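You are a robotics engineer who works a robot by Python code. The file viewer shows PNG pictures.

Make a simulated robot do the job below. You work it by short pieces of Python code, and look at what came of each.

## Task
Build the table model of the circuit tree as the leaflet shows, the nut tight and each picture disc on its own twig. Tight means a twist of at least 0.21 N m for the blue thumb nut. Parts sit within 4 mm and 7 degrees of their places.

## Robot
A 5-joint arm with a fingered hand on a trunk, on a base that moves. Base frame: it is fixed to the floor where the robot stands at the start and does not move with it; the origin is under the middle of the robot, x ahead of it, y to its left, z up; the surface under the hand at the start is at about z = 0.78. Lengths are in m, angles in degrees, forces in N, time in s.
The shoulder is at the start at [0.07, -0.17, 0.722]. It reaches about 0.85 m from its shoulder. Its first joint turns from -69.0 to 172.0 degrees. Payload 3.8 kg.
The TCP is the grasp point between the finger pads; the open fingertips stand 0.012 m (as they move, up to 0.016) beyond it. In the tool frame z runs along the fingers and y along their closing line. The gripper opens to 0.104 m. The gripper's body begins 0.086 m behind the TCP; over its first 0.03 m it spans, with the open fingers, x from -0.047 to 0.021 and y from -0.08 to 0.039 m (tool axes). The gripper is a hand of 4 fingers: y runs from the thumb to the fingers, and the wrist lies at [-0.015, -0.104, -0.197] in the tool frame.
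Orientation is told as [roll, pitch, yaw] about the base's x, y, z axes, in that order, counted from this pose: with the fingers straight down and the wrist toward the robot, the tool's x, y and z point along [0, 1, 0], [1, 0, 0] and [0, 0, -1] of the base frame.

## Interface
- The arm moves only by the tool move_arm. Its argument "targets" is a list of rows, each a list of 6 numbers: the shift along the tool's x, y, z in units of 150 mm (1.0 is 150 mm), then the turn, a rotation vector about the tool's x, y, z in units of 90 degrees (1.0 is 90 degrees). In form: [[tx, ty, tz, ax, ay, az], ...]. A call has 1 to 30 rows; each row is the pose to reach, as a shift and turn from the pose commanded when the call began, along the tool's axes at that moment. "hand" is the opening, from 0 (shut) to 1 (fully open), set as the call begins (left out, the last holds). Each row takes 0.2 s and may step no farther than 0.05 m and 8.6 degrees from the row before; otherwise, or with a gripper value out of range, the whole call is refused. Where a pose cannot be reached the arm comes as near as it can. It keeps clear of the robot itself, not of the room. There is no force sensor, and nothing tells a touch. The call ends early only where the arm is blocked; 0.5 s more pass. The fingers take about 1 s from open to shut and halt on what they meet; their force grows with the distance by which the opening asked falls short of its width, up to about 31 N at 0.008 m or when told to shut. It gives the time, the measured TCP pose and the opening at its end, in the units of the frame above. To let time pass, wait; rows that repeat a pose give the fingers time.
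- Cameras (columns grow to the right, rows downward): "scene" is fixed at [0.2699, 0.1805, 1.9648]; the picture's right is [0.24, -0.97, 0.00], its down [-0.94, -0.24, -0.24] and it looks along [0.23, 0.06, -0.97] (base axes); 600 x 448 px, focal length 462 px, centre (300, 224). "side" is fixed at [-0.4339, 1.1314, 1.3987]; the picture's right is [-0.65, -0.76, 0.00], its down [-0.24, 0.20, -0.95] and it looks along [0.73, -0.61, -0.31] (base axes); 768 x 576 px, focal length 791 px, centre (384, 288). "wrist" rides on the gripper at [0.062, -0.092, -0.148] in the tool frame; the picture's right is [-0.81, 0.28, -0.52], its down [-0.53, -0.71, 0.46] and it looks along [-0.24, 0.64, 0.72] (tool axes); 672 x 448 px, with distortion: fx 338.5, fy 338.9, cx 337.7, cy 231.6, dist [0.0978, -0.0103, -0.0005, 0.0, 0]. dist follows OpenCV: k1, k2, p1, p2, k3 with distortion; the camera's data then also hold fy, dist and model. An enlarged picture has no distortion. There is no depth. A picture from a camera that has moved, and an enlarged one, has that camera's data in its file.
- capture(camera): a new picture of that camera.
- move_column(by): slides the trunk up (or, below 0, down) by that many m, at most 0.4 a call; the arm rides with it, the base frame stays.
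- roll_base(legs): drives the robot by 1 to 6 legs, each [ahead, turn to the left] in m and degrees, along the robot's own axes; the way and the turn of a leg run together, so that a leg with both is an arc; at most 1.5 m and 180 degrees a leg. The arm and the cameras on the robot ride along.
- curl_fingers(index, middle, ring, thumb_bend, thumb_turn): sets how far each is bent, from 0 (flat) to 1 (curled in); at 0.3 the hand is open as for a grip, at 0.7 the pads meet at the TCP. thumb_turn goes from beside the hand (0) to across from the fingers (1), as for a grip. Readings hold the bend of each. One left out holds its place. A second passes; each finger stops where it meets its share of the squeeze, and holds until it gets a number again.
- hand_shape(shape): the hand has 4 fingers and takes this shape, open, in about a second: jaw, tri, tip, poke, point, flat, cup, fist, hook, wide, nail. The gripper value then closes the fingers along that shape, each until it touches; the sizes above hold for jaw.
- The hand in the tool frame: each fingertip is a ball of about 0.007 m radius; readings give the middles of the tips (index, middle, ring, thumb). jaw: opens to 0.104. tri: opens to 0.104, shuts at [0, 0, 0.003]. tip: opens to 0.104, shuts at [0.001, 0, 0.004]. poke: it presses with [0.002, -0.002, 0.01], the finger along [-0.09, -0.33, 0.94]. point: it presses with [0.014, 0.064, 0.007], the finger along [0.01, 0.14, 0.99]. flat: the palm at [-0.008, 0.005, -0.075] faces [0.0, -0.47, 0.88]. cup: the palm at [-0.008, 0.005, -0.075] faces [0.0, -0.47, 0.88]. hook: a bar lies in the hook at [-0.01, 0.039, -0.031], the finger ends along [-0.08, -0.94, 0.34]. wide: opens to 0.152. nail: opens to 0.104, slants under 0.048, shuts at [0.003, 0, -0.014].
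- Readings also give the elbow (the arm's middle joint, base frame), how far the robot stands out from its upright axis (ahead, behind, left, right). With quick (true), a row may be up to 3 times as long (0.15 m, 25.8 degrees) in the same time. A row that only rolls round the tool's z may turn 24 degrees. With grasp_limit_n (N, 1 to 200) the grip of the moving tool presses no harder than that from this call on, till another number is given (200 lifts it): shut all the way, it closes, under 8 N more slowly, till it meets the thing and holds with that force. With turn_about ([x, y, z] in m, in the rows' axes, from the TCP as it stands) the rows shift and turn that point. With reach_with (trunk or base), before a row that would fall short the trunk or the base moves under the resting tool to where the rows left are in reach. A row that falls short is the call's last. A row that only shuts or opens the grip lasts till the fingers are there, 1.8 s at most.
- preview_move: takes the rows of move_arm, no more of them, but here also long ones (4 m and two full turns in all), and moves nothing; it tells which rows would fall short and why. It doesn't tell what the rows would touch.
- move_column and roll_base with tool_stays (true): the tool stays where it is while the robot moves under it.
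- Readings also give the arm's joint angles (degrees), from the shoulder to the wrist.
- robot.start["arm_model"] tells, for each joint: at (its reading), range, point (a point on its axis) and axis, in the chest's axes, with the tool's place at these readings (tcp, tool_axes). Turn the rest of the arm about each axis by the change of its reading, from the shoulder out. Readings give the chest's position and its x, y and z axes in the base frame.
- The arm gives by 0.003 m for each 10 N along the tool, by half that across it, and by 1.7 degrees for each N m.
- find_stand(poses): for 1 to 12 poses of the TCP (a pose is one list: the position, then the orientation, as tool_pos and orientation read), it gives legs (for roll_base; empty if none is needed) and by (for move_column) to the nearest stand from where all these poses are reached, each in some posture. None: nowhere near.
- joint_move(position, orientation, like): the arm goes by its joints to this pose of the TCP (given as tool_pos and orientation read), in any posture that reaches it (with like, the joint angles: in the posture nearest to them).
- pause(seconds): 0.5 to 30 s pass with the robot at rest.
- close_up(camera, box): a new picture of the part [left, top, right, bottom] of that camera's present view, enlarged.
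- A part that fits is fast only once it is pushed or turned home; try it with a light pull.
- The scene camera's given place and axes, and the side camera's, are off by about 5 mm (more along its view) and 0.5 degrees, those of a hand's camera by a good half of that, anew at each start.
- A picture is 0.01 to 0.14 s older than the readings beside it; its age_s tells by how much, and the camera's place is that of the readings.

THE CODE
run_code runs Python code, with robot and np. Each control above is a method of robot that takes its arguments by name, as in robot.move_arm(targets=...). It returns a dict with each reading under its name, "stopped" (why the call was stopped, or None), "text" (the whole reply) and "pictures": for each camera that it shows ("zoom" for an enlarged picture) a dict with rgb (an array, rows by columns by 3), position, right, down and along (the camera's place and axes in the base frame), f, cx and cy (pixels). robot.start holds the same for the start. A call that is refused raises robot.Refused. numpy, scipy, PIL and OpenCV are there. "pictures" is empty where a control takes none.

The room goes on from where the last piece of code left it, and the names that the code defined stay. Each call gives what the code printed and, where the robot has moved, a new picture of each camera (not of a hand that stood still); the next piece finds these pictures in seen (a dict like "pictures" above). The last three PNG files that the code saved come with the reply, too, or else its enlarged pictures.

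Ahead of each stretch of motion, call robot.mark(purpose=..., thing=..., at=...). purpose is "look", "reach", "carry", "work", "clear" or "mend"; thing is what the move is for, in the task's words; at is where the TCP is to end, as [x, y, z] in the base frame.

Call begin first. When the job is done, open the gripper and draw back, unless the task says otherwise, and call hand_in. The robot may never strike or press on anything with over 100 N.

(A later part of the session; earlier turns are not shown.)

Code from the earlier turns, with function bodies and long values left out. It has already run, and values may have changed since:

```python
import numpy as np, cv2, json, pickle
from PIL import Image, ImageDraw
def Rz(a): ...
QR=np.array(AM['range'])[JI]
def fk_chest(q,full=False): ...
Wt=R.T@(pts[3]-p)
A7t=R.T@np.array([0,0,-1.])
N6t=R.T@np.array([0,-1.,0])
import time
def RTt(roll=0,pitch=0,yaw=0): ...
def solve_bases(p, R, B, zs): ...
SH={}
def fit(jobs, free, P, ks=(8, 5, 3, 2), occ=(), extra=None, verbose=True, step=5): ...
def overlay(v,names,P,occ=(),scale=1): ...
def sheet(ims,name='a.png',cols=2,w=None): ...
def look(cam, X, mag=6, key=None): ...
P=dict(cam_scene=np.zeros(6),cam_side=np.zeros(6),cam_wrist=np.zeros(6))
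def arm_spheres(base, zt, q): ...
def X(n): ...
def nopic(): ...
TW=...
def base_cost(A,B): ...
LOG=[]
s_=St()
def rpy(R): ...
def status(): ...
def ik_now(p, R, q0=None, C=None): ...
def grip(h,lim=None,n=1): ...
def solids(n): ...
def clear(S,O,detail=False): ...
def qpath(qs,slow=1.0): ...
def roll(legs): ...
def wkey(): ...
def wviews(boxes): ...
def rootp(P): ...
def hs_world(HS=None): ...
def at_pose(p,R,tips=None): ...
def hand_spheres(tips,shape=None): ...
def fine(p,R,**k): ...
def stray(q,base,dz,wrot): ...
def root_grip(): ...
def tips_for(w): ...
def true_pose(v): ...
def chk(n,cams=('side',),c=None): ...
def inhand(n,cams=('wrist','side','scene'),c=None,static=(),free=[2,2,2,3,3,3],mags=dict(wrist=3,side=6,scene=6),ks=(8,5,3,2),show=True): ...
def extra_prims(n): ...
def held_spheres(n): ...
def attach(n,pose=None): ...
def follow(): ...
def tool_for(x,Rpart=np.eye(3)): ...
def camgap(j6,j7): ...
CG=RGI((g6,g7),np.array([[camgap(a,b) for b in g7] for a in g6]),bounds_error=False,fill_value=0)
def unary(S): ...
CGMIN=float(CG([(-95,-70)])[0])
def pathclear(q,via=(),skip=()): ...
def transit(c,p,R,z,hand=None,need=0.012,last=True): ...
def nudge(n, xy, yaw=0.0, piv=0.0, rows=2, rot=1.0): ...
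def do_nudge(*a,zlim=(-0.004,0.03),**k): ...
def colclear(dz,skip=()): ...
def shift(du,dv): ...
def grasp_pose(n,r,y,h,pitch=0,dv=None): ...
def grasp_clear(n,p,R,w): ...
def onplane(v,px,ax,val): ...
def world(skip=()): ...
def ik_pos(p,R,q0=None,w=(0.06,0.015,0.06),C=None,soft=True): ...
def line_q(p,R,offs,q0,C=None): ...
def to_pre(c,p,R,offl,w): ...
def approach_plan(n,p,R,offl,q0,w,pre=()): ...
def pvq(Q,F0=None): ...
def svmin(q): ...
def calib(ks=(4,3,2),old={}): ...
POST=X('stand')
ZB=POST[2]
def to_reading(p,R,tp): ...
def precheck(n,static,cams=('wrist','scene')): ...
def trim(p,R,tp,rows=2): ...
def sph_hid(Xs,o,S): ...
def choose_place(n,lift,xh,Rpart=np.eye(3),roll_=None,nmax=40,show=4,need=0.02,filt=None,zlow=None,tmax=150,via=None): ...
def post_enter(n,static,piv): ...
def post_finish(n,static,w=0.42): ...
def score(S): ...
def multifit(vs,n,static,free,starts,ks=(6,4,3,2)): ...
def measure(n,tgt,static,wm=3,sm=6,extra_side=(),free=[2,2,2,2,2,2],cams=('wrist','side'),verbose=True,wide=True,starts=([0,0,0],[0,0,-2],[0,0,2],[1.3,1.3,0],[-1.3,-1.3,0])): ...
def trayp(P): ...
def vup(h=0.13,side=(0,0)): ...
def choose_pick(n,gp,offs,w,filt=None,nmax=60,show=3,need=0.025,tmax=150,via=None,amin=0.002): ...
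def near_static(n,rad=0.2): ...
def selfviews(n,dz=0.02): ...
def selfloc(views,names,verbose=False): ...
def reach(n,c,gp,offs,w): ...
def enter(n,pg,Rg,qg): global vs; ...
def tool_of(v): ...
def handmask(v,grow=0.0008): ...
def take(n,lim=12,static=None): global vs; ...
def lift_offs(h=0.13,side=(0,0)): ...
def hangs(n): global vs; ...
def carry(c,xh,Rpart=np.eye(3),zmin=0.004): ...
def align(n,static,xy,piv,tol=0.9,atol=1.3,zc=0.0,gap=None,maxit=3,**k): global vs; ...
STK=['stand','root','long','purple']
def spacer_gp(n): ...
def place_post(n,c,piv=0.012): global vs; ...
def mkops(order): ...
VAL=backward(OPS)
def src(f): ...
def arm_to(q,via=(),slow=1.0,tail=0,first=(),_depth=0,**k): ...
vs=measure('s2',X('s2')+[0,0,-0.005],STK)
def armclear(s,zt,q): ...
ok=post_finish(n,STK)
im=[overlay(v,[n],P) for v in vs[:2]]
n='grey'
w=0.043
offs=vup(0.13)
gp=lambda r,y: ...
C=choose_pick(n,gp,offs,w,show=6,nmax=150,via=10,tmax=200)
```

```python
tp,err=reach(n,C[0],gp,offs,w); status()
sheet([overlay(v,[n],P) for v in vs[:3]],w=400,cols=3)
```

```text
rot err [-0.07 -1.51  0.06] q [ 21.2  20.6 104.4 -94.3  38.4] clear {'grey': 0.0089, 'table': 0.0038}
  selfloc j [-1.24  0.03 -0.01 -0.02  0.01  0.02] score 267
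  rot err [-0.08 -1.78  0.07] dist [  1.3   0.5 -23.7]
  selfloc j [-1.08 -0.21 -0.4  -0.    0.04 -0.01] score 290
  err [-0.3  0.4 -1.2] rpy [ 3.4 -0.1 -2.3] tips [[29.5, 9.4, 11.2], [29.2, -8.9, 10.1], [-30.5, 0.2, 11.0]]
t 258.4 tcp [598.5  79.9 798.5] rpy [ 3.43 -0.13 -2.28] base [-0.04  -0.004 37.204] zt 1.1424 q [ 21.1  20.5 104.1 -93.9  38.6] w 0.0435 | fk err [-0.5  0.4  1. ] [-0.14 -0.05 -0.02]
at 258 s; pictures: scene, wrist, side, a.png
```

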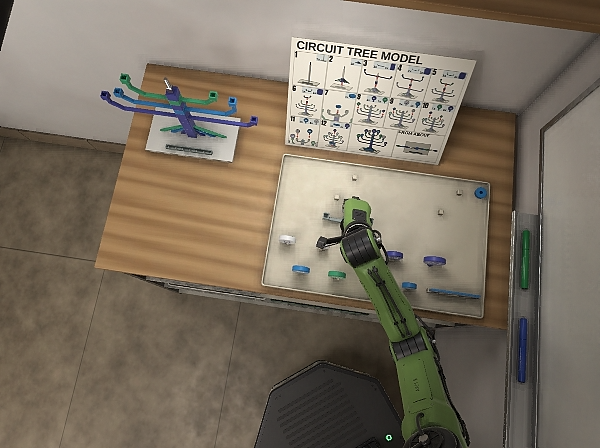

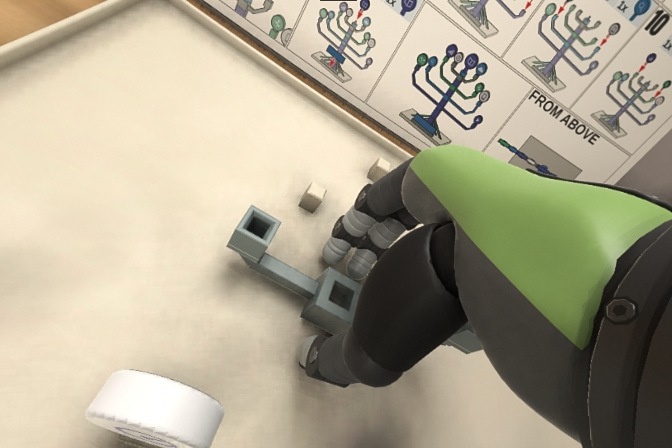

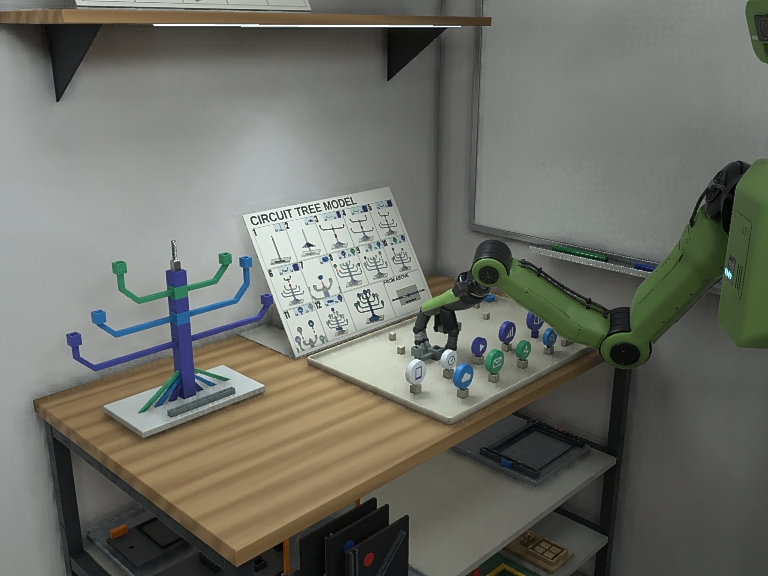

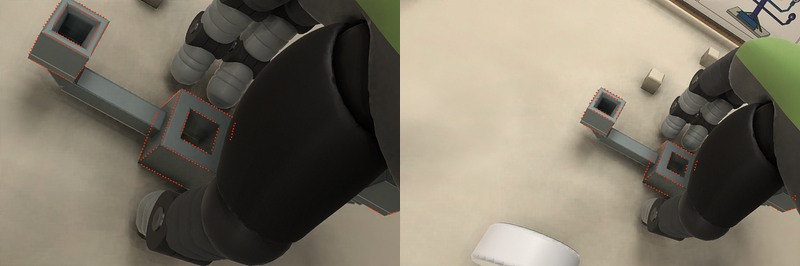

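```python
take(n)
C=choose_place(n,lift_offs(0.13),POST+[0,0,0.283],roll_=0,zlow=ZB+0.225+0.015,via=20,show=5)
sheet([overlay(v,[n],P) for v in vs[:3]],w=400,cols=3)
```

```text
closed w 0.018 part moved [-0.4 -0.5  0.1  2.  -0.2 -0.6] in hand [-1.2 -1.6 14.1]
lift [  31.   23.  117. -107.   35.] {'table': 0.0026}
155.4 [ 0.04  0.15 75.    0.13] [ 61  46  62 -99  42] cost 5.1 col +0.100 ba legs [[0.0, 12.82], [0.18, 24.97]] col +0.000 clear (0.0204, 'stand', 7705) end (0.0255, 'stand', 146) []
156.2 [ 0.    0.15 80.    0.12] [ 67  53  49 -91  38] cost 5.7 col +0.089 ba legs [[0.0, 33.52], [0.16, 9.27]] col +0.000 clear (0.0238, 'stand', 9656) end (0.0255, 'stand', 146) []
156.4 [ 0.    0.15 85.    0.08] [ 70  60  48 -94  36] cost 5.2 col +0.050 ba legs [[0.0, 28.52], [0.16, 19.27]] col +0.000 clear (0.0241, 'stand', 9790) end (0.0255, 'stand', 146) []
156.9 [ 0.    0.15 90.    0.06] [ 73  66  46 -95  33] cost 5.0 col +0.025 ba legs [[0.0, 23.52], [0.16, 29.27]] col +0.000 clear (0.0255, 'stand', 10033) end (0.0255, 'stand', 146) []
157.4 [  0.     0.1  100.     0.09] [ 72  74  34 -85  35] cost 4.5 col +0.056 ba legs [[0.12, 62.24]] col +0.000 clear (0.0243, 'stand', 10068) end (0.0243, 'stand', 146) []
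at 260 s; pictures: scene, wrist, side, a.png
```

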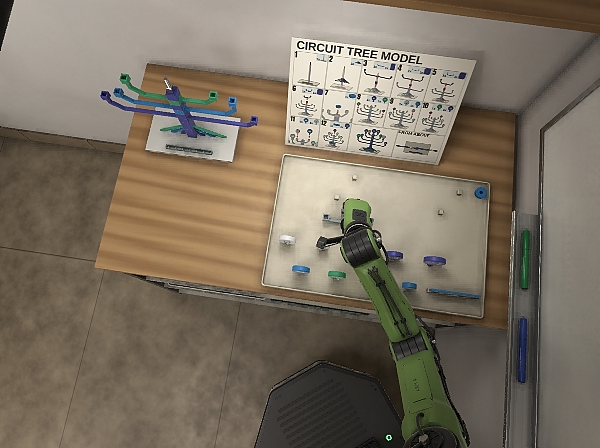

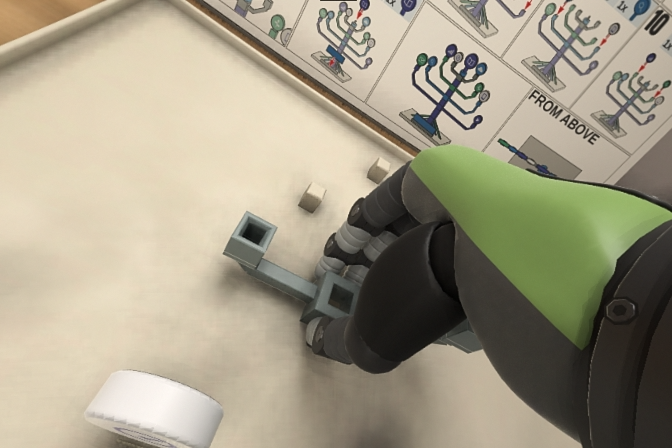

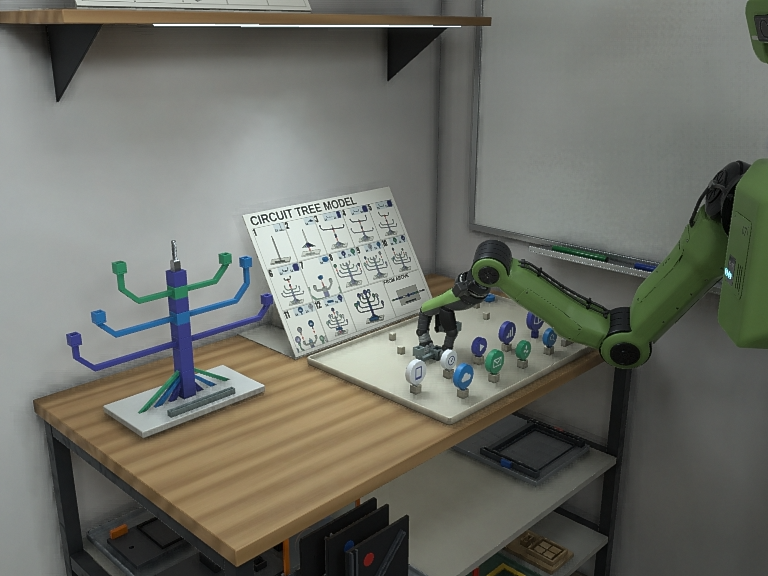

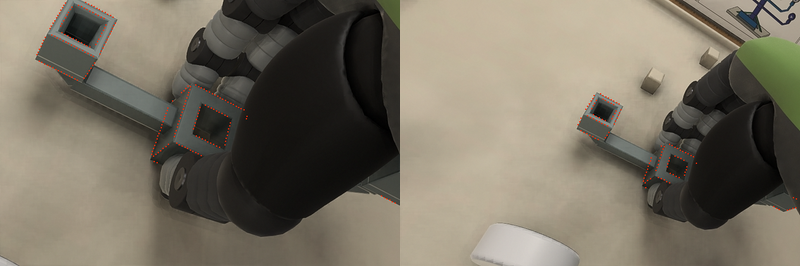

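```python
ok=place_post(n,C[2]); status()
```

```text
in-hand change [-0.1  0.3 -1.7  0.3 -0.7  0.7]
arm path (0.0133, 'stand', 4538) [ 69.2  59.   47.6 -94.1  36.1] 1.099
t 270.2 tcp [ 782.4  525.5 1098.6] rpy [ 3.   0.9 -2.5] base [ 0.002  0.151 84.727] zt 1.1941 q [ 69.1  58.9  47.7 -94.4  36.2] w 0.0184 | fk err [ 0.7 -0.1 -1.2] [-0.02  0.06 -0.06]
grey [ 780.62  524.24 1083.57   -1.91    0.31   -0.79] score 1243 j [ 0.02 -0.06 -0.66  0.05 -0.    0.01]
  off [-1.92  0.55] ang [-1.91  0.31 -0.79] gap 15.0
nudge [ 1.51 -0.42] dz 13.5 dq [ 2.19  0.22 -0.23  0.16 -2.42]
  off [-1.62  1.45] ang [0.11 0.38 0.15] gap 28.3
nudge [ 1.29 -1.16] dz -0.2 dq [-0.14  0.13 -0.02  0.2  -0.02]
  off [-0.99 -0.16] ang [0.2  1.25 0.15] gap 28.6
nudge [0.76 0.13] dz 1.4 dq [-1.09  0.13  1.36  0.05  0.57]
  off [-0.24 -0.35] ang [ 0.14  0.06 -0.1 ] gap 30.2
({'stand': (0.0029, 1186), 's3': (0.0029, 1258)}, 72)
on shaft: off [ 0.08 -0.44] ang [ 1.38  0.22 -0.07] z err -0.1
seated: off [-0.51  0.15] ang [0.64 1.76 0.4 ] z over seat 1.0
True
t 275.6 tcp [ 785.4  524.5 1033.1] rpy [ 3.4 -0.6 -1. ] base [ 0.002  0.151 84.732] zt 1.1162 q [ 70.   59.3  48.6 -94.   34.3] w 0.0435 | fk err [ 0.6 -0.6 -1.6] [ 0.02 -0.07 -0.11]
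at 276 s; pictures: scene, wrist, side, a.png
```

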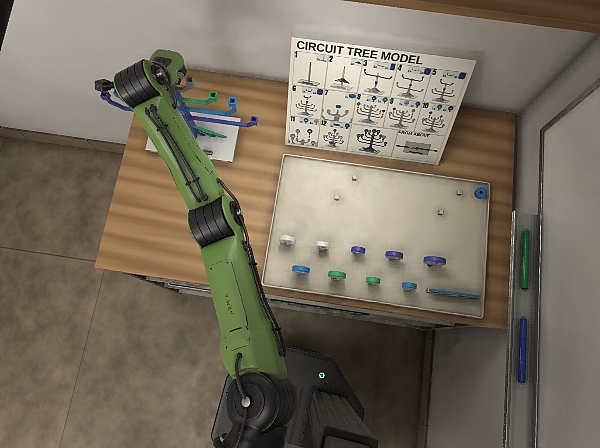

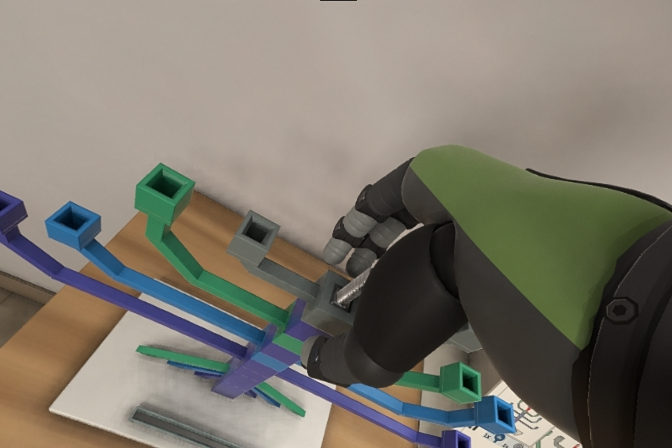

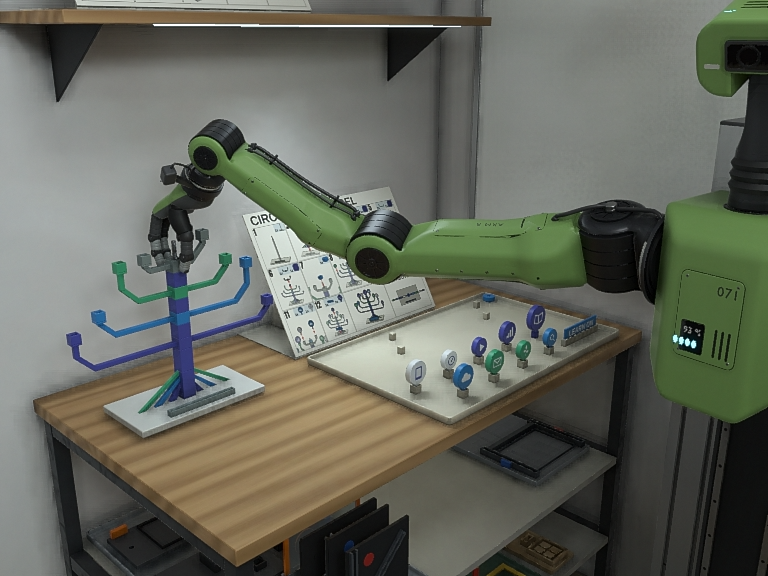

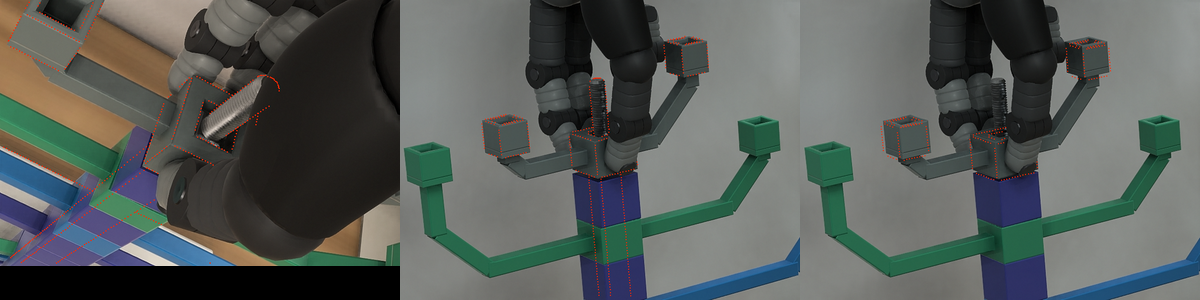

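```python
v1=look('side',POST+[0,0,0.24],6); v2=look('scene',X('nut'),6); v3=look('side',X('nut'),6)
pic=robot.close_up(camera='scene',box=[288,78,368,138])['pictures']['zoom']['rgb']
sheet([v1.rgb if hasattr(v1,'rgb') else v1.im,overlay(v2,['nut'],P),overlay(v3,['nut'],P),pic],w=700,cols=2)
print(P['nut'],P.get('d_nut')); 
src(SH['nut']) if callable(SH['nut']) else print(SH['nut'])
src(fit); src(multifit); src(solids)
```

```text
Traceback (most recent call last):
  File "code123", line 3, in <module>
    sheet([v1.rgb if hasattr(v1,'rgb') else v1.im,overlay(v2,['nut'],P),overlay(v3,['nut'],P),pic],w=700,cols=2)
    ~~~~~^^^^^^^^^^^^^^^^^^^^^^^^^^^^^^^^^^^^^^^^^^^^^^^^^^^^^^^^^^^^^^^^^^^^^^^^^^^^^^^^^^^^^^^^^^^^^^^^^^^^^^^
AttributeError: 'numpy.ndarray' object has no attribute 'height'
at 276 s; pictures: 733_zoom.png, 734_zoom.png, 735_zoom.png
```

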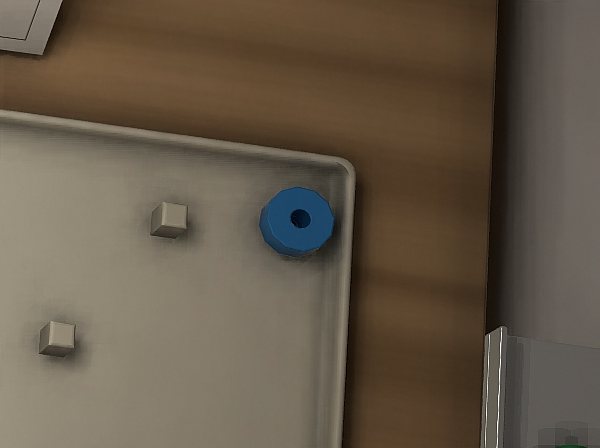

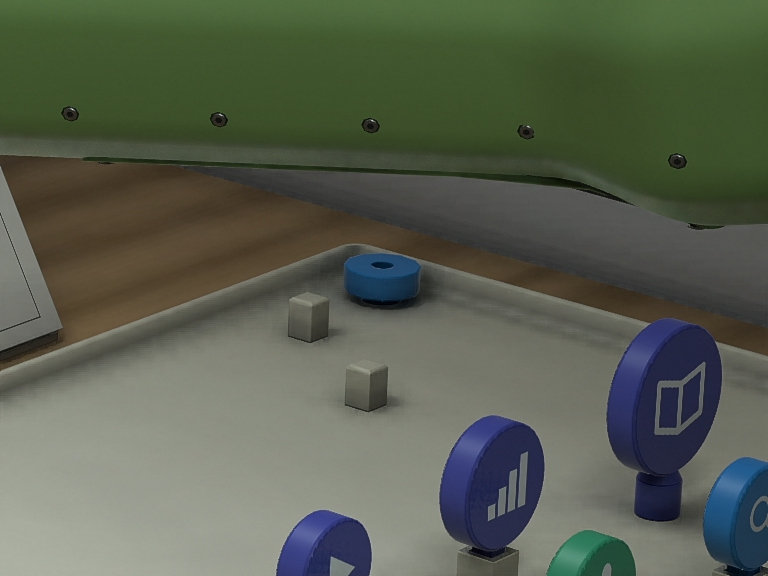

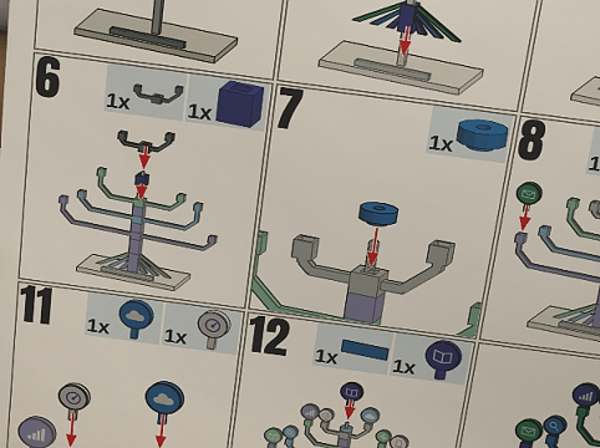

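```python
print(A7t,Wt,N6t)
print(P['nut'],P.get('d_nut'),P['tray'],P.get('d_tray'))
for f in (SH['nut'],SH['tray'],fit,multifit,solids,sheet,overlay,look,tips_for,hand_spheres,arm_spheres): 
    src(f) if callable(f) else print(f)
nopic()
```

```text
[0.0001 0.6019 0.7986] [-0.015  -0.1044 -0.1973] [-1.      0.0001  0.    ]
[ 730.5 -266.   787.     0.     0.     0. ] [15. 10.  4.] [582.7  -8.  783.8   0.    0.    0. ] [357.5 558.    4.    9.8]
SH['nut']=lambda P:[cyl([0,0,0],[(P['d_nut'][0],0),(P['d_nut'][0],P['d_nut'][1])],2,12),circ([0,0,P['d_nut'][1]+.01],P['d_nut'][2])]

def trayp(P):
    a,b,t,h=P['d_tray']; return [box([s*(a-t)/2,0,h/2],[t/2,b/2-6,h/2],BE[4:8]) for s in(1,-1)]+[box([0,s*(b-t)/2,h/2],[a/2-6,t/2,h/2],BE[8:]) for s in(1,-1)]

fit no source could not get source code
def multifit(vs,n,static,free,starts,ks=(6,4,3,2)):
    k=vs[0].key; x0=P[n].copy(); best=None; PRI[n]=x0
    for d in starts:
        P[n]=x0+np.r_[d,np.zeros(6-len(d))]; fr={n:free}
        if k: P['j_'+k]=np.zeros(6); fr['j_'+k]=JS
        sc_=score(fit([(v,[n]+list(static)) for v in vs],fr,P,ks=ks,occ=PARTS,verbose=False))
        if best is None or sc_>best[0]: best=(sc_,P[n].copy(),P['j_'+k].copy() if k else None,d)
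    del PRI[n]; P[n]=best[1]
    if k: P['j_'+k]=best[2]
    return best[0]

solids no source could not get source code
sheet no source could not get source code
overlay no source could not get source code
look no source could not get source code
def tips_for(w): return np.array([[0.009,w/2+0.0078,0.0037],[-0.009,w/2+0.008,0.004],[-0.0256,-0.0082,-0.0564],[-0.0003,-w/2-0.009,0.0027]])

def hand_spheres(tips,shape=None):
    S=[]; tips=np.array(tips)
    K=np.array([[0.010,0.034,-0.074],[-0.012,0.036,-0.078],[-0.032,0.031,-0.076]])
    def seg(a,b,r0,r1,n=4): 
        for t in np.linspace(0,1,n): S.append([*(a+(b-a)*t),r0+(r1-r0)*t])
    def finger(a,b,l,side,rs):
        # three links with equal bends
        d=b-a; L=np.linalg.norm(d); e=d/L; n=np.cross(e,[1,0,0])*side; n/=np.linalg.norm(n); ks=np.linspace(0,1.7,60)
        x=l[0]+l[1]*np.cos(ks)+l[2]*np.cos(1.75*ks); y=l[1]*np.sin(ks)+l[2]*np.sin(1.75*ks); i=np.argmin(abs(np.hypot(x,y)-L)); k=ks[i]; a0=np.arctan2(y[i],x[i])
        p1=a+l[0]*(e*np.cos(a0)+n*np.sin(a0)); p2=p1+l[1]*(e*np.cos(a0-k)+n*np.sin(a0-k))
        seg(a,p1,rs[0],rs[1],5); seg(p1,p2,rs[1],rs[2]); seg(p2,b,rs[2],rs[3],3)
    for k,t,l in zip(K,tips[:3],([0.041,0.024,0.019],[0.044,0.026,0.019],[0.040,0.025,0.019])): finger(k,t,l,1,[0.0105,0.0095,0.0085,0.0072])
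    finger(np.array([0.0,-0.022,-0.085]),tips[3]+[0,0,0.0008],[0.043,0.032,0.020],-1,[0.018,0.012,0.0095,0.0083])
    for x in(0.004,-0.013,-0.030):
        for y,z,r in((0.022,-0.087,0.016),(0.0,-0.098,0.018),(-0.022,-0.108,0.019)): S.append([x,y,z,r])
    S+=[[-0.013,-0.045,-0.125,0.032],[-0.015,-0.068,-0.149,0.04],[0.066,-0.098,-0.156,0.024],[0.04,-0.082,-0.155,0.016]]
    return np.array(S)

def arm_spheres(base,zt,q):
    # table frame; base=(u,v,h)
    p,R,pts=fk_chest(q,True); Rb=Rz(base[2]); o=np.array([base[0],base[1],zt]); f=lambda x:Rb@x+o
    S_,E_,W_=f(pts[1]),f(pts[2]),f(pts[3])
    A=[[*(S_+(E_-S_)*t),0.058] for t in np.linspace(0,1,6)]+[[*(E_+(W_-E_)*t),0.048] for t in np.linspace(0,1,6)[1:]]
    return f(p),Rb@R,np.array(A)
at 276 s; pictures: a.png
```

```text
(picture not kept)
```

```python
import inspect
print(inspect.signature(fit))
best=None
for y0 in (0,10,20):
    P['nut']=np.array([730.5,-266,787.8,y0,0,0.]); P['d_nut']=np.array([15,10,4.])
    r_=fit([(v2,['nut']),(v3,['nut'])],{'nut':[2,2,2,8,0,0],'d_nut':[1,1,1]},P,ks=(6,4,3,2),verbose=False); sc=score(r_)
    print(sc,P['nut'],P['d_nut'])
    if best is None or sc>best[0]: best=(sc,P['nut'].copy(),P['d_nut'].copy())
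P['nut'],P['d_nut']=best[1],best[2]
a=overlay(v2,['nut','tray'],P); b=overlay(v3,['nut','tray'],P)
print(a.size,b.size)
sheet([a.crop((200,120,400,320)).resize((700,700),Image.BICUBIC),b.crop((290,190,490,390)).resize((700,700),Image.BICUBIC),overlay(v1,['grey','s3','stand'],P)],w=700,cols=3)
```

```text
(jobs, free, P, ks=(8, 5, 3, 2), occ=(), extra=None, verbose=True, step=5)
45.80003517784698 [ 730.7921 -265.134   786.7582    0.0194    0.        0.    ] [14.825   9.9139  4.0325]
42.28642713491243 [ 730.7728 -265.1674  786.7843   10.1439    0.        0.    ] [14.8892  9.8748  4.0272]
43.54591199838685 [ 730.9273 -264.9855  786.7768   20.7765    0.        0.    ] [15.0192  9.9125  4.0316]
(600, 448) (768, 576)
at 276 s; pictures: none, as the robot has not moved
```

```python
import os
print(os.getcwd(),[f for f in os.listdir('.') if f.endswith('.png')][:10])
im=Image.new('RGB',(2100,700))
for i,x in enumerate([a.crop((200,120,400,320)).resize((700,700),Image.BICUBIC),b.crop((290,190,490,390)).resize((700,700),Image.BICUBIC),overlay(v1,['grey','s3','stand'],P).crop((150,50,620,520)).resize((700,700))]): im.paste(x,(700*i,0))
im.save('b.png')
```

```text
/workdir/runs/start0 ['a.png', 'c.png', 'b.png']
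at 276 s; pictures: none, as the robot has not moved
```

View /workdir/runs/start0/b.png

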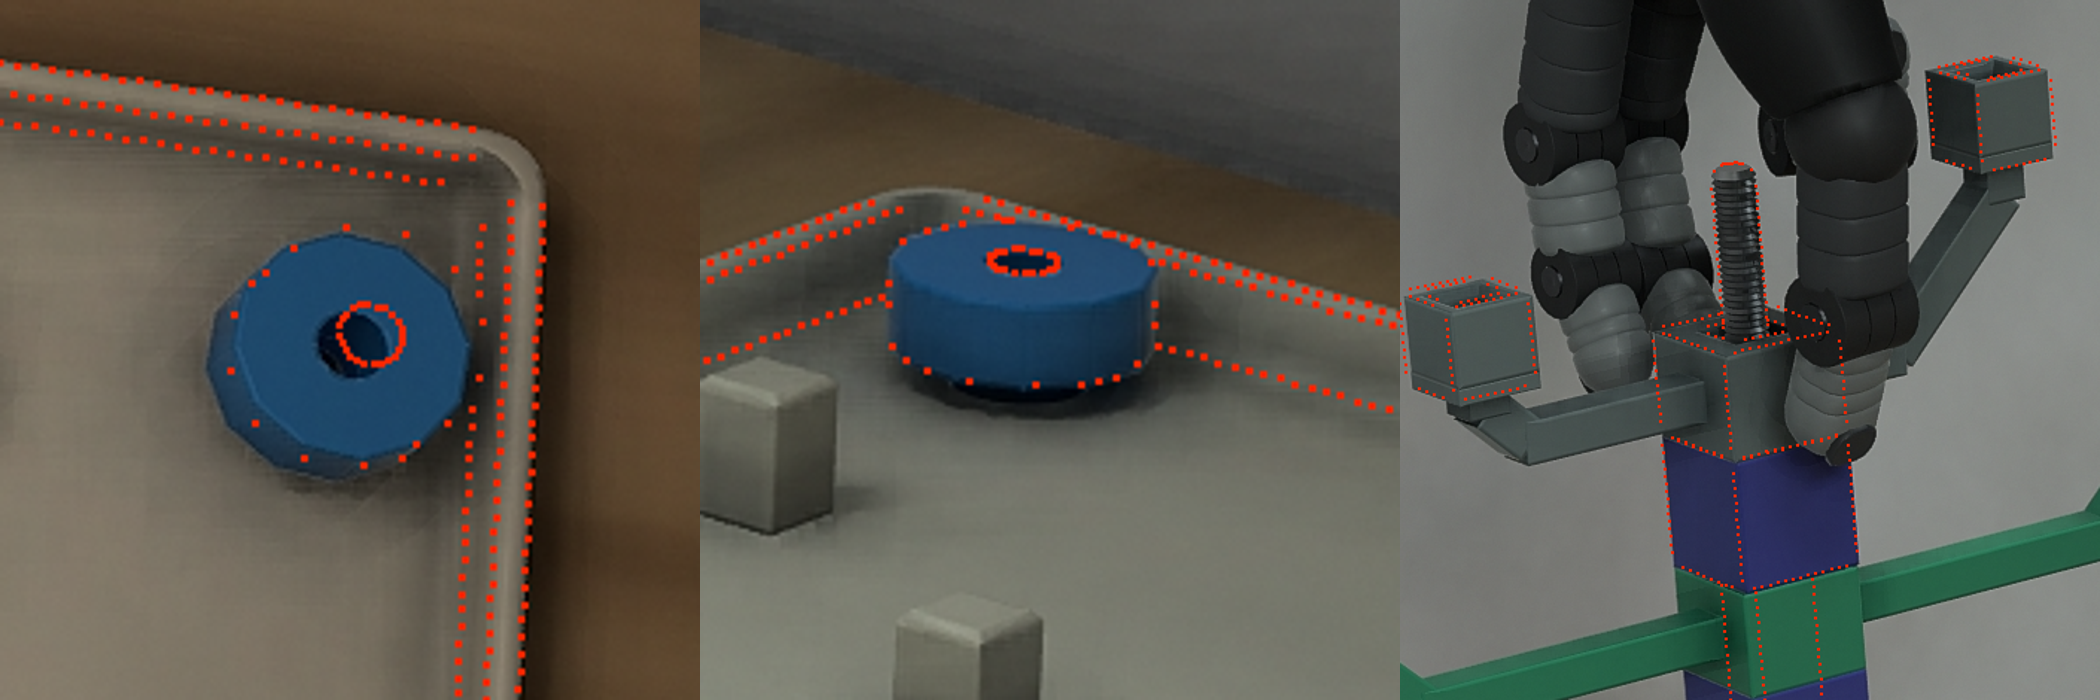

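```python
best=None
for y0 in (0,6,12,18,24):
    P['nut']=np.array([729.5,-262.8,787.8,y0,0,0.]); P['d_nut']=np.array([15.2,10,4.2])
    r_=fit([(v2,['nut']),(v3,['nut'])],{'nut':[2,2,2,8,0,0],'d_nut':[1,1,1]},P,ks=(5,4,3,2),verbose=False,step=2); sc=score(r_)
    print(round(sc),P['nut'],P['d_nut'])
    if best is None or sc>best[0]: best=(sc,P['nut'].copy(),P['d_nut'].copy())
P['nut'],P['d_nut']=best[1],best[2]
a=overlay(v2,['nut','tray'],P); b=overlay(v3,['nut','tray'],P)
sheet([a.crop((200,120,400,320)).resize((700,700),Image.BICUBIC),b.crop((290,190,490,390)).resize((700,700),Image.BICUBIC)],w=700,cols=2)
print('rim inner: back',582.7+357.5/2-4-P['nut'][0],'right',P['nut'][1]-(-8-279+4))
print(LOG[-1].get('shape'),LOG[-1].get('bend'))
```

```text
157 [ 728.909  -262.2705  787.9503    4.6583    0.        0.    ] [14.9753  9.7686  4.3126]
157 [ 728.9049 -262.2841  787.9526    6.7625    0.        0.    ] [14.94    9.7648  4.3152]
158 [ 728.9105 -262.2789  787.952     9.0334    0.        0.    ] [14.9238  9.781   4.3028]
155 [ 728.9287 -262.2642  787.9588   11.9375    0.        0.    ] [14.9574  9.778   4.3014]
149 [ 728.9294 -262.2587  787.9326   31.898     0.        0.    ] [15.0677  9.7702  4.3163]
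rim inner: back 28.539485836706035 right 20.721073433678725
tri [0.53, 0.53, 0.96, 0.52, 1.0]
at 276 s; pictures: a.png
```

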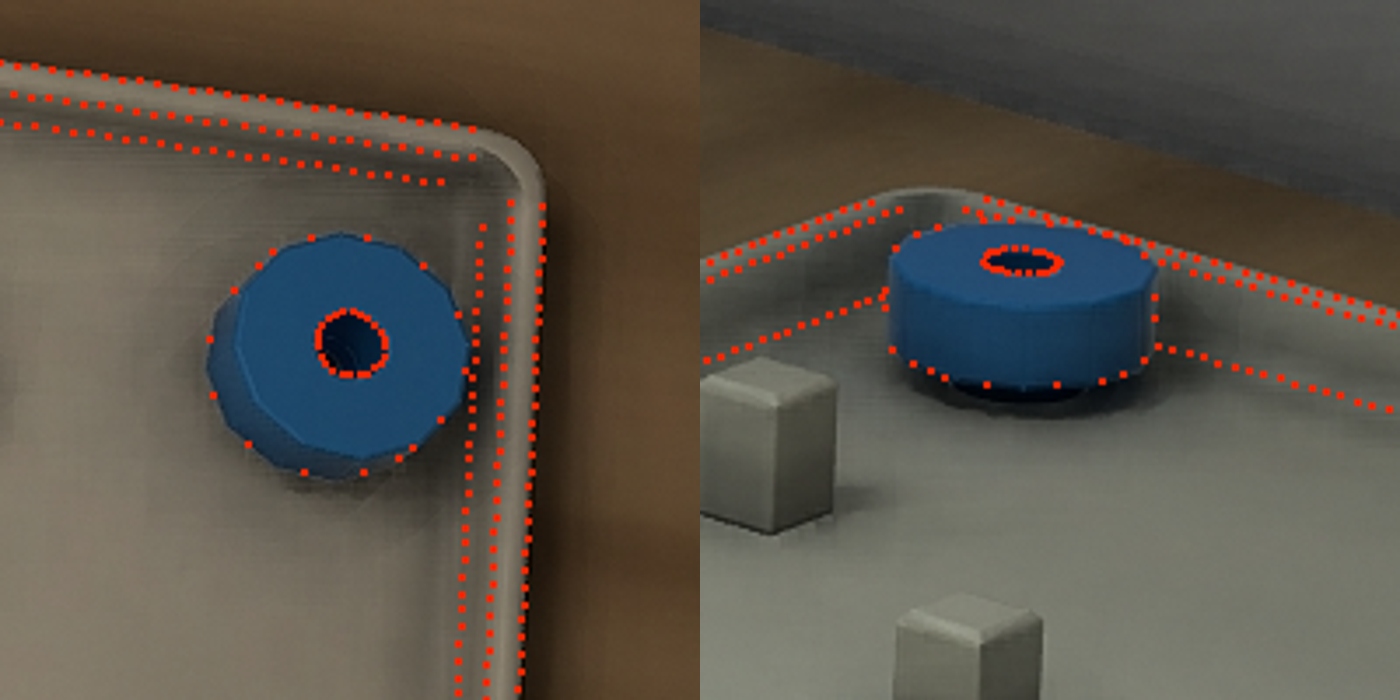

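```python
SHAPE=['tri']
def tips_for(w):
    if SHAPE[0]=='tip': return np.array([[0.003,w/2+0.0078,0.004],[-0.009,-0.0082,-0.0564],[-0.0256,-0.0082,-0.0564],[-0.0003,-w/2-0.009,0.0027]])
    return np.array([[0.009,w/2+0.0078,0.0037],[-0.009,w/2+0.008,0.004],[-0.0256,-0.0082,-0.0564],[-0.0003,-w/2-0.009,0.0027]])
print(np.round(s_.tips*1e3,1))
SHAPE[0]='tip'
O=world(('nut',)); HSn=hand_spheres(tips_for(0.036)); TC=np.array([0.001,0,0.0035])
def hclear(zn,yaw,roll_,pitch=0):
    R=RTt(roll_,pitch,yaw); p=POST+[0,0,zn]-R@TC; S=HSn.copy(); S[:,:3]=S[:,:3]@R.T+p; return clear(S,O)[0]*1e3
np.set_printoptions(linewidth=200)
rolls=np.arange(-30,31,10)
for zn in (0.255,0.27):
    print('nut mid',zn,'rolls',rolls)
    for yaw in range(-90,91,15): print('%4d'%yaw,np.round([hclear(zn,yaw,r) for r in rolls]).astype(int))
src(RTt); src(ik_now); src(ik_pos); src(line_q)
```

```text
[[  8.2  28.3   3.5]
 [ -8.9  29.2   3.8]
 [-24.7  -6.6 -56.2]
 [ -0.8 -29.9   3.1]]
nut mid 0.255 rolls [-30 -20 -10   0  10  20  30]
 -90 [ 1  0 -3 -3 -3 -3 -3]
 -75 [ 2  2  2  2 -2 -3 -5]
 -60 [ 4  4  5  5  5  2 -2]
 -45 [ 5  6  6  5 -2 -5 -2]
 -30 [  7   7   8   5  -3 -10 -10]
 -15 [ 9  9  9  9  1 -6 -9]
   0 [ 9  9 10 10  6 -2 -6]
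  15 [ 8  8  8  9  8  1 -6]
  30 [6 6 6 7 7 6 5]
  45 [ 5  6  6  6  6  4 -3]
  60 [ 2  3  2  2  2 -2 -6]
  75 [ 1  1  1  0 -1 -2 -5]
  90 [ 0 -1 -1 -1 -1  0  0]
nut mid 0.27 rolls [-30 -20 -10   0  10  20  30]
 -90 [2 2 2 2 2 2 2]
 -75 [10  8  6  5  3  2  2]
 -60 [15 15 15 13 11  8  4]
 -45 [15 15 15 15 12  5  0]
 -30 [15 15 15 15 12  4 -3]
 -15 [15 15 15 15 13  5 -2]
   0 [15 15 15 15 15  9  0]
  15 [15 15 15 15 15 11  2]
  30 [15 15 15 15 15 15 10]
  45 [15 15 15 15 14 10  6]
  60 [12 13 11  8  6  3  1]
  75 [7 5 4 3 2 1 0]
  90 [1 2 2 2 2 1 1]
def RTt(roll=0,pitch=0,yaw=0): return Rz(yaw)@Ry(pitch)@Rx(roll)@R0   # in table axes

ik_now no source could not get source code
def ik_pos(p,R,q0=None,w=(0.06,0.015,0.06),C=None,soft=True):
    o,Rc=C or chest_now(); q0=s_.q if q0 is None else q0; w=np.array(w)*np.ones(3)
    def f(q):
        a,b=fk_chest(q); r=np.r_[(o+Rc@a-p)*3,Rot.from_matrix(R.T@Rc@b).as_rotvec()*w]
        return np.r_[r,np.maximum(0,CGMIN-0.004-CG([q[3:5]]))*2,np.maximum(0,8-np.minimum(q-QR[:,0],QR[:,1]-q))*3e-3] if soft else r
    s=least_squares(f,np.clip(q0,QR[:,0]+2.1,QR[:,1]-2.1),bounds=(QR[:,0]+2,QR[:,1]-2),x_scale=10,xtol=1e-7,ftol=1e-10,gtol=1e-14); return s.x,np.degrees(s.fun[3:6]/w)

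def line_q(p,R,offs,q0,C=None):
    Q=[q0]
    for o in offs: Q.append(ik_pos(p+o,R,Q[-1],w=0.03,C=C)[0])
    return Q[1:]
at 276 s; pictures: none, as the robot has not moved
```

```python
from scipy.interpolate import RegularGridInterpolator
YG=np.arange(-90,91,7.5); RG=np.arange(-60,31,7.5)
HC=RegularGridInterpolator((YG,RG),np.array([[hclear(0.256,y,r) for r in RG] for y in YG]),bounds_error=False,fill_value=-9)
def pinch_f(q,C,c,yaw,pitch=0):
    a,b=fk_chest(q); R=C[1]@b; pt=C[0]+C[1]@a+R@TC; y=R[:,1]; d=Rz(yaw).T@y
    return np.r_[(pt-c)*1e3,np.degrees(np.arctan2(d[1],d[0])),np.degrees(np.arcsin(-d[2]))-pitch],R
def pinch_ik(q,C,c,yaw,pitch=0):
    q=np.array(q,float)
    for it in range(8):
        f,R=pinch_f(q,C,c,yaw,pitch)
        if np.abs(f).max()<0.01: return q,R,True
        J=np.array([(pinch_f(q+0.05*e,C,c,yaw,pitch)[0]-f)/0.05 for e in np.eye(5)]).T
        dq=-np.linalg.solve(J,f); m=np.abs(dq).max()
        if m>25: return q,R,False
        q=q+dq
    return q,R,False
def stroke(s,zt,c,q0,y0=0,step=5):
    C=(np.array([s[0],s[1],zt]),Rz(s[2])); out={}
    for sg in (1,-1):
        q=q0.copy()
        for yaw in np.arange(y0,sg*91,sg*step):
            qn,R,ok=pinch_ik(q,C,c,yaw)
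            if not ok or np.abs(qn-q).max()>12: break
            r=rpy(R)[0]; q=qn
            if HC([yaw,r])[0]<3 or np.minimum(q-QR[:,0],QR[:,1]-q).min()<6 or q[2]<18 or CG([q[3:5]])[0]<CGMIN: break
            out[yaw]=np.r_[q,r]
    return out
BG=np.array([[u,v,h] for u in (-0.12,-0.08,-0.04,0,0.03) for v in np.arange(0,1.01,0.1) for h in np.arange(-60,181,10)])
c=POST+[0,0,0.268]; res=[]; t0=time.time()
for r0 in (-5,-18):
    R=RTt(r0,0,0); S=solve_bases(c-R@TC,R,BG,[c[2]]); S=S[(S[:,9]>8)&(S[:,10]>0.02)]; print(len(S))
    for s in S:
        o=stroke(s,s[3]+(c-R@TC)[2],c,s[4:9].copy())
        if o: res.append((max(o)-min(o),r0,s,o))
res.sort(key=lambda x:-x[0]); print(time.time()-t0)
for L,r0,s,o in res[:25]: print(L,r0,np.round(s[:4],2),np.round(s[4:9]).astype(int),'yaw',min(o),max(o),'roll',np.round([o[min(o)][5],o[max(o)][5]]),np.round(o[min(o)][:5]).astype(int),np.round(o[max(o)][:5]).astype(int))
```

```text
166
171
24.502723693847656
90 -5 [ -0.08   0.4  100.     0.06] [ 84  99  27 -81   1] yaw -30 60 roll [  3. -24.] [ 71  99  23 -84  37] [115  97  36 -86 -74]
90 -5 [ -0.04   0.3  110.     0.03] [ 80 103  31 -87   9] yaw -30 60 roll [  3. -24.] [ 68 103  26 -90  43] [110 100  44 -91 -65]
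85 -5 [  0.     0.3  110.    -0.03] [  80  103   45 -101    8] yaw -35 50 roll [  3. -21.] [  66  105   39 -106   46] [ 102   99   54 -102  -51]
85 -18 [ 0.03  0.3  70.    0.36] [ 29  45  64 -87  43] yaw -40 45 roll [  2. -41.] [ 32  45  60 -95  85] [ 12  48  81 -70  10]
85 -18 [ 0.03  0.4  60.    0.4 ] [ 24  41  70 -83  40] yaw -40 45 roll [  2. -41.] [ 26  41  67 -92  82] [  8  45  85 -63   7]
85 -18 [ 0.03  0.5  50.    0.42] [ 21  38  73 -78  35] yaw -40 45 roll [  3. -42.] [ 23  39  71 -86  78] [  6  42  85 -56   0]
80 -18 [ 0.    0.4  60.    0.37] [ 30  43  64 -82  36] yaw -40 40 roll [  3. -41.] [ 32  43  62 -90  79] [ 15  45  79 -67   5]
75 -5 [  0.03   0.2  130.    -0.  ] [ 75 118  27 -89  14] yaw -20 55 roll [  1. -26.] [ 67 118  19 -89  36] [100 114  50 -93 -52]
75 -18 [-0.04  0.5  50.    0.31] [ 41  41  60 -80  22] yaw -35 40 roll [  3. -46.] [ 41  42  59 -86  61] [ 23  44  78 -65 -10]
75 -18 [-0.04  0.6  40.    0.35] [ 41  37  55 -70  16] yaw -35 40 roll [  3. -47.] [ 41  38  54 -76  56] [ 23  39  73 -53 -18]
75 -18 [ 0.    0.5  50.    0.39] [ 28  39  66 -76  30] yaw -35 40 roll [  1. -41.] [ 30  39  64 -83  68] [ 14  41  79 -59  -2]
75 -18 [ 0.    0.6  40.    0.42] [ 29  35  62 -68  23] yaw -35 40 roll [  2. -43.] [ 30  36  61 -75  62] [ 15  37  75 -49 -11]
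75 -18 [ 0.    0.8  90.    0.04] [ 97 119  38 -85 -37] yaw -35 40 roll [  2. -43.] [ 89 121  30 -84   5] [125 114  63 -90 -97]
75 -18 [ 0.    0.9  70.    0.05] [ 99 102  33 -81 -41] yaw -30 45 roll [-15. -38.] [ 76 102  23 -78  -3] [ 128  100   46  -91 -103]
75 -18 [ 0.03  0.9  80.    0.07] [103 115  38 -83 -46] yaw -35 40 roll [  2. -45.] [ 94 117  30 -81  -3] [ 132  110   61  -90 -108]
75 -18 [ 0.03  1.   50.    0.05] [101  86  27 -79 -46] yaw -25 50 roll [-24. -36.] [ 74  86  32 -80 -13] [ 131   87   25  -87 -110]
70 -5 [-0.04  0.8  70.    0.07] [104  95  29 -83 -31] yaw -15 55 roll [  7. -29.] [105  96  29 -83 -14] [127  94  34 -92 -99]
70 -5 [ 0.    0.9  50.    0.03] [106  78  28 -87 -34] yaw -15 55 roll [  7. -27.] [107  80  28 -87 -17] [128  79  20 -91 -99]
70 -5 [ 0.    0.9  60.    0.08] [108  91  27 -83 -39] yaw -15 55 roll [  6. -30.] [108  93  27 -83 -21] [ 130   91   29  -92 -106]
70 -18 [-0.04  0.5  50.    0.22] [ 48  44  65 -91  16] yaw -35 35 roll [  3. -46.] [ 48  45  64 -97  56] [ 32  46  83 -79 -14]
70 -18 [  0.    0.7 100.   -0. ] [ 91 123  42 -91 -30] yaw -30 40 roll [ -1. -43.] [ 84 125  34 -91   6] [117 118  69 -95 -87]
70 -18 [ 0.    0.9  60.    0.01] [ 96  90  37 -87 -38] yaw -20 50 roll [-22. -34.] [ 76  91  37 -87 -13] [ 127   88   38  -95 -101]
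65 -5 [-0.08  0.5  90.    0.03] [ 89  95  34 -87  -6] yaw -5 60 roll [  4. -25.] [ 94  95  35 -87   0] [117  92  38 -92 -80]
65 -5 [ -0.08   0.5  100.     0.07] [ 90 107  26 -78  -9] yaw -10 55 roll [  8. -28.] [ 97 108  30 -80   2] [117 104  41 -86 -80]
65 -5 [-0.08  0.6  90.    0.07] [ 95 103  28 -80 -16] yaw -10 55 roll [  4. -28.] [ 97 104  29 -81  -5] [121 100  40 -88 -87]
at 276 s; pictures: none, as the robot has not moved
```

```python
STROKES=res
n='nut'; P['nut'][3]=12
def gp_nut(r,y):
    R=RTt(r,0,y); return X('nut')+[0,0,0.0062]+Rz(y)@[-0.0016,0,0]-R@TC,R
BG=np.array([[u,v,h] for u in (-0.16,-0.12,-0.08,-0.04,0,0.03) for v in np.arange(0,0.61,0.05) for h in np.arange(-90,181,5)])
L=[]
for r in (-20,-10,0,8):
    p,R=gp_nut(r,-33); S=solve_bases(p,R,BG,[p[2],p[2]+0.1]); S=S[(S[:,9]>7)&(S[:,10]>0.015)&(S[:,6]>18)]; S=S[CG(S[:,7:9])>CGMIN]
    g=clear(np.vstack([at_pose(p,R,tips_for(0.036))+[0,0,z,0] for z in np.arange(0,0.1,0.004)]),world(),True)
    print(r,len(S),g)
    for s in S[np.argsort(-np.minimum(S[:,9],20)-S[:,10].clip(0,0.05)*200)][:6]: print('   ',np.round(s[:4],2),np.round(s[4:10]).astype(int),round(s[10],3))
    if len(S): L.append(dict(r=r,y=-33,A=S,B=None,va=np.zeros(len(S)),vb=None))
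VAL0_nut=VAL['nut']; VAL['nut']=L
```

```text
-20 38 {'nut': (0.0026, 11), 'tray': (-0.0015, 10), 'table': (0.0022, 11)}
    [-0.08  0.   45.    0.38] [ 39  52  32 -67  38  30] 0.066
    [-0.04  0.   40.    0.42] [ 29  47  45 -72  43  43] 0.066
    [-0.04  0.05 35.    0.37] [ 34  48  47 -74  36  41] 0.066
    [-0.04  0.   45.    0.48] [ 29  48  29 -58  47  27] 0.066
    [-0.04  0.05 40.    0.45] [ 33  48  30 -59  41  28] 0.066
    [-0.04  0.1  35.    0.4 ] [ 38  49  32 -61  33  30] 0.066
-10 43 {'nut': (0.0026, 11), 'tray': (-0.0007, 10), 'table': (0.0025, 47)}
    [-0.08  0.   35.    0.37] [ 44  44  38 -66  38  36] 0.067
    [-0.08  0.1  30.    0.28] [ 58  48  30 -66  23  28] 0.066
    [-0.04  0.05 30.    0.45] [ 39  40  34 -56  38  32] 0.067
    [-0.04  0.   35.    0.48] [ 33  41  36 -56  46  34] 0.067
    [-0.04  0.1  25.    0.41] [ 46  40  32 -57  30  30] 0.067
    [ 0.    0.15 20.    0.46] [ 45  37  24 -46  28  22] 0.067
0 36 {'nut': (0.0026, 11), 'tray': (-0.0, 11), 'table': (0.0023, 47)}
    [-0.08  0.   25.    0.38] [ 50  34  35 -59  37  33] 0.044
    [-0.08  0.05 20.    0.3 ] [ 59  34  36 -65  28  34] 0.044
    [-0.04  0.05 15.    0.36] [ 48  28  47 -66  31  45] 0.044
    [-0.04  0.   25.    0.48] [ 39  32  35 -50  43  33] 0.044
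    [-0.04  0.05 20.    0.46] [ 48  31  25 -45  35  23] 0.044
    [ 0.03  0.05 15.    0.51] [ 30  27  49 -53  40  47] 0.044
8 25 {'nut': (0.0026, 11), 'tray': (-0.0001, 11), 'ledge': (-0.0035, 58), 'table': (0.0021, 47)}
    [-0.08  0.05 10.    0.22] [ 71  24  33 -69  26  31] 0.024
    [-0.08  0.05 10.    0.3 ] [ 68  23  24 -57  27  22] 0.024
    [-0.08  0.   15.    0.36] [ 57  24  31 -54  34  29] 0.024
    [-0.04  0.   15.    0.47] [ 48  23  27 -42  38  25] 0.024
    [-0.04  0.05  5.    0.37] [ 56  18  35 -55  29  33] 0.024
    [ 0.    0.   10.    0.45] [ 37  19  54 -58  39  42] 0.024
at 276 s; pictures: none, as the robot has not moved
```

```python
def gp_nut(r,y):
    R=RTt(r,0,y); return X('nut')+[0,0,0.0070]+Rz(y)@[-0.0018,-0.0006,0]-R@TC,R
for l in VAL['nut']:
    l['va']=base_cost(l['A'][:,:3],np.array([[-0.04,0.3,110]]))[:,0] if False else np.zeros(len(l['A']))
    p,R=gp_nut(l['r'],-33); print(l['r'],clear(np.vstack([at_pose(p,R,tips_for(0.036))+[0,0,z,0] for z in np.arange(0,0.1,0.004)]),world(),True))
w=0.036; offs=vup(0.12,(0,0.02))
C=choose_pick(n,gp_nut,offs,w,filt=lambda s,l:l['r']==-10 and s[1]>0.02,show=6,via=10)
for c in C[:6]: print(armclear(c[3],c[3][3]+0.798,c[3][4:9]))
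SHAPE[0]='tri'; print(colclear(0.15)); SHAPE[0]='tip'
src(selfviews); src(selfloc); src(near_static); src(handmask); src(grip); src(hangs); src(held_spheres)
```

```text
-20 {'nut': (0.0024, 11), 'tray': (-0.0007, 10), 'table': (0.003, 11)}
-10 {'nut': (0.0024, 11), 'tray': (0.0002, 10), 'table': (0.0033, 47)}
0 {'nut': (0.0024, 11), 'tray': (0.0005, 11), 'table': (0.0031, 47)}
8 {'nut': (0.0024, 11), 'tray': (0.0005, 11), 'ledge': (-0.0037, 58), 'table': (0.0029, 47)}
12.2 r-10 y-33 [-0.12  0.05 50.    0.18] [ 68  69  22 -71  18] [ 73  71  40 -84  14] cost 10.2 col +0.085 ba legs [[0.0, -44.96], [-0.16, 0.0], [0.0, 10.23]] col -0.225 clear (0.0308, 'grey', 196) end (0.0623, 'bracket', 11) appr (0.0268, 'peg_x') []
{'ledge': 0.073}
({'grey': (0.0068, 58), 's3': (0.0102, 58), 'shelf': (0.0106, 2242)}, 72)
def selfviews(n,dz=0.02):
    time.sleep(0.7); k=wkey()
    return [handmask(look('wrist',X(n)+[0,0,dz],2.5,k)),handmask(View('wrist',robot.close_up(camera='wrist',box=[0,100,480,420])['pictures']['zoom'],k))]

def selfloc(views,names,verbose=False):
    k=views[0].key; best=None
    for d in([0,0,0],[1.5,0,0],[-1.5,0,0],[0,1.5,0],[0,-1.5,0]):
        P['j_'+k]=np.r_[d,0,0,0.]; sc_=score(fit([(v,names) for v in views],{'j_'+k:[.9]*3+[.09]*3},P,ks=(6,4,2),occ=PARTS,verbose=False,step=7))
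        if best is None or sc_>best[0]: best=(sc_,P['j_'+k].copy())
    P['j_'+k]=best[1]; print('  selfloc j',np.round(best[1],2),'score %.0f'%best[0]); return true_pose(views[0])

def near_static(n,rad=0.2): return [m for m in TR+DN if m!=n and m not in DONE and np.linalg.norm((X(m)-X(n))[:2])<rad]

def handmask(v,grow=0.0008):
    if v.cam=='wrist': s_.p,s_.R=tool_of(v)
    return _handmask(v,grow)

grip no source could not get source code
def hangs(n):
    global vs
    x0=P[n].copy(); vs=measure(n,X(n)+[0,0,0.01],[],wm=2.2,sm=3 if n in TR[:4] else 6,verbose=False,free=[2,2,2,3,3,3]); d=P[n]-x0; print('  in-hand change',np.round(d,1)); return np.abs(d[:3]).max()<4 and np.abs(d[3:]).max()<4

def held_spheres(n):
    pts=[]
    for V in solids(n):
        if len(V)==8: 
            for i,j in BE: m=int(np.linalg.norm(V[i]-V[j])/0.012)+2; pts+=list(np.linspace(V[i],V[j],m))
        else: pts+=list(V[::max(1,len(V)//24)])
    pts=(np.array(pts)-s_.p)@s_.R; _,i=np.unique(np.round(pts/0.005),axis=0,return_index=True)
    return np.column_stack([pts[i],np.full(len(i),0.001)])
at 276 s; pictures: none, as the robot has not moved
```

```python
C1=C
C=choose_pick(n,gp_nut,offs,w,filt=lambda s,l:l['r'] in(-10,0),show=8,via=25,nmax=80,tmax=240,need=0.022)
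for c in C[:8]: print(armclear(c[3],c[3][3]+0.798,c[3][4:9]))
```

```text
10.4 r-10 y-33 [-0.12  0.   45.    0.19] [ 62  60  35 -79  25] [ 71  61  47 -89  19] cost 9.6 col +0.070 ab legs [[0.0, -27.34], [-0.19, -12.39]] col -0.200 clear (0.0275, 'grey', 616) end (0.069, 'ledge', 1051) appr (0.0268, 'peg_x') []
10.5 r0 y-33 [-0.12  0.05 40.    0.14] [ 77  59  27 -75  18] [ 85  59  40 -84  15] cost 9.3 col +0.091 ba legs [[0.0, -44.96], [-0.16, 0.0]] col -0.275 clear (0.026, 'shelf', 918) end (0.0459, 'wall', 35) appr (0.0162, 'ledge') []
10.5 r0 y-33 [-0.04  0.   20.    0.38] [ 42  30  53 -68  38] [ 48  31  66 -87  35] cost 8.9 col +0.100 ab legs [[-0.16, -20.21], [0.0, -44.52]] col -0.034 clear (0.0324, 'green', 230) end (0.0487, 'ledge', 1013) appr (0.0162, 'ledge') []
10.9 r0 y-33 [-0.04  0.   25.    0.48] [ 39  32  34 -50  43] [ 37  35  62 -76  43] cost 9.0 col +0.100 ab legs [[-0.16, -20.21], [0.0, -39.52]] col +0.062 clear (0.026, 'leaflet', 2926) end (0.0487, 'nut', 22) appr (0.0162, 'ledge') [[ 73.  43.  53. -90.  39.]]
11.3 r0 y-33 [-0.08  0.1  20.    0.2 ] [ 71  39  32 -72  19] [ 81  39  39 -83  15] cost 10.0 col +0.078 ab legs [[0.0, -40.52], [-0.1, -24.21]] col -0.200 clear (0.0284, 'grey', 1314) end (0.0481, 'wall', 35) appr (0.0162, 'ledge') []
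11.4 r-10 y-33 [-0.08  0.1  30.    0.25] [ 60  49  35 -72  21] [ 69  50  46 -85  15] cost 10.4 col +0.124 ab legs [[0.0, -50.52], [-0.1, -4.21]] col -0.200 clear (0.0221, 'shelf', 8) end (0.0686, 'bracket', 60) appr (0.0268, 'peg_x') []
11.7 r0 y-33 [-0.08  0.05 20.    0.25] [ 62  35  42 -74  26] [ 73  35  47 -86  22] cost 10.3 col +0.123 ab legs [[0.0, -2.48], [-0.14, -62.25]] col -0.200 clear (0.023, 'shelf', 8) end (0.0479, 'wall', 35) appr (0.0162, 'ledge') []
12.1 r-10 y-33 [0.03 0.25 5.   0.24] [ 63  34  42 -73   8] [ 73  34  48 -86   4] cost 10.4 col +0.094 ab legs [[0.1, -21.57], [0.0, -58.16]] col -0.175 clear (0.0244, 'stand', 1732) end (0.0728, 'leaflet', 924) appr (0.0268, 'peg_x') []
{'ledge': 0.071}
{'ledge': 0.049}
{'ledge': 0.026}
{'ledge': 0.047}
{'ledge': 0.05}
{'ledge': 0.077}
{'ledge': 0.051}
{'ledge': 0.075}
at 276 s; pictures: none, as the robot has not moved
```

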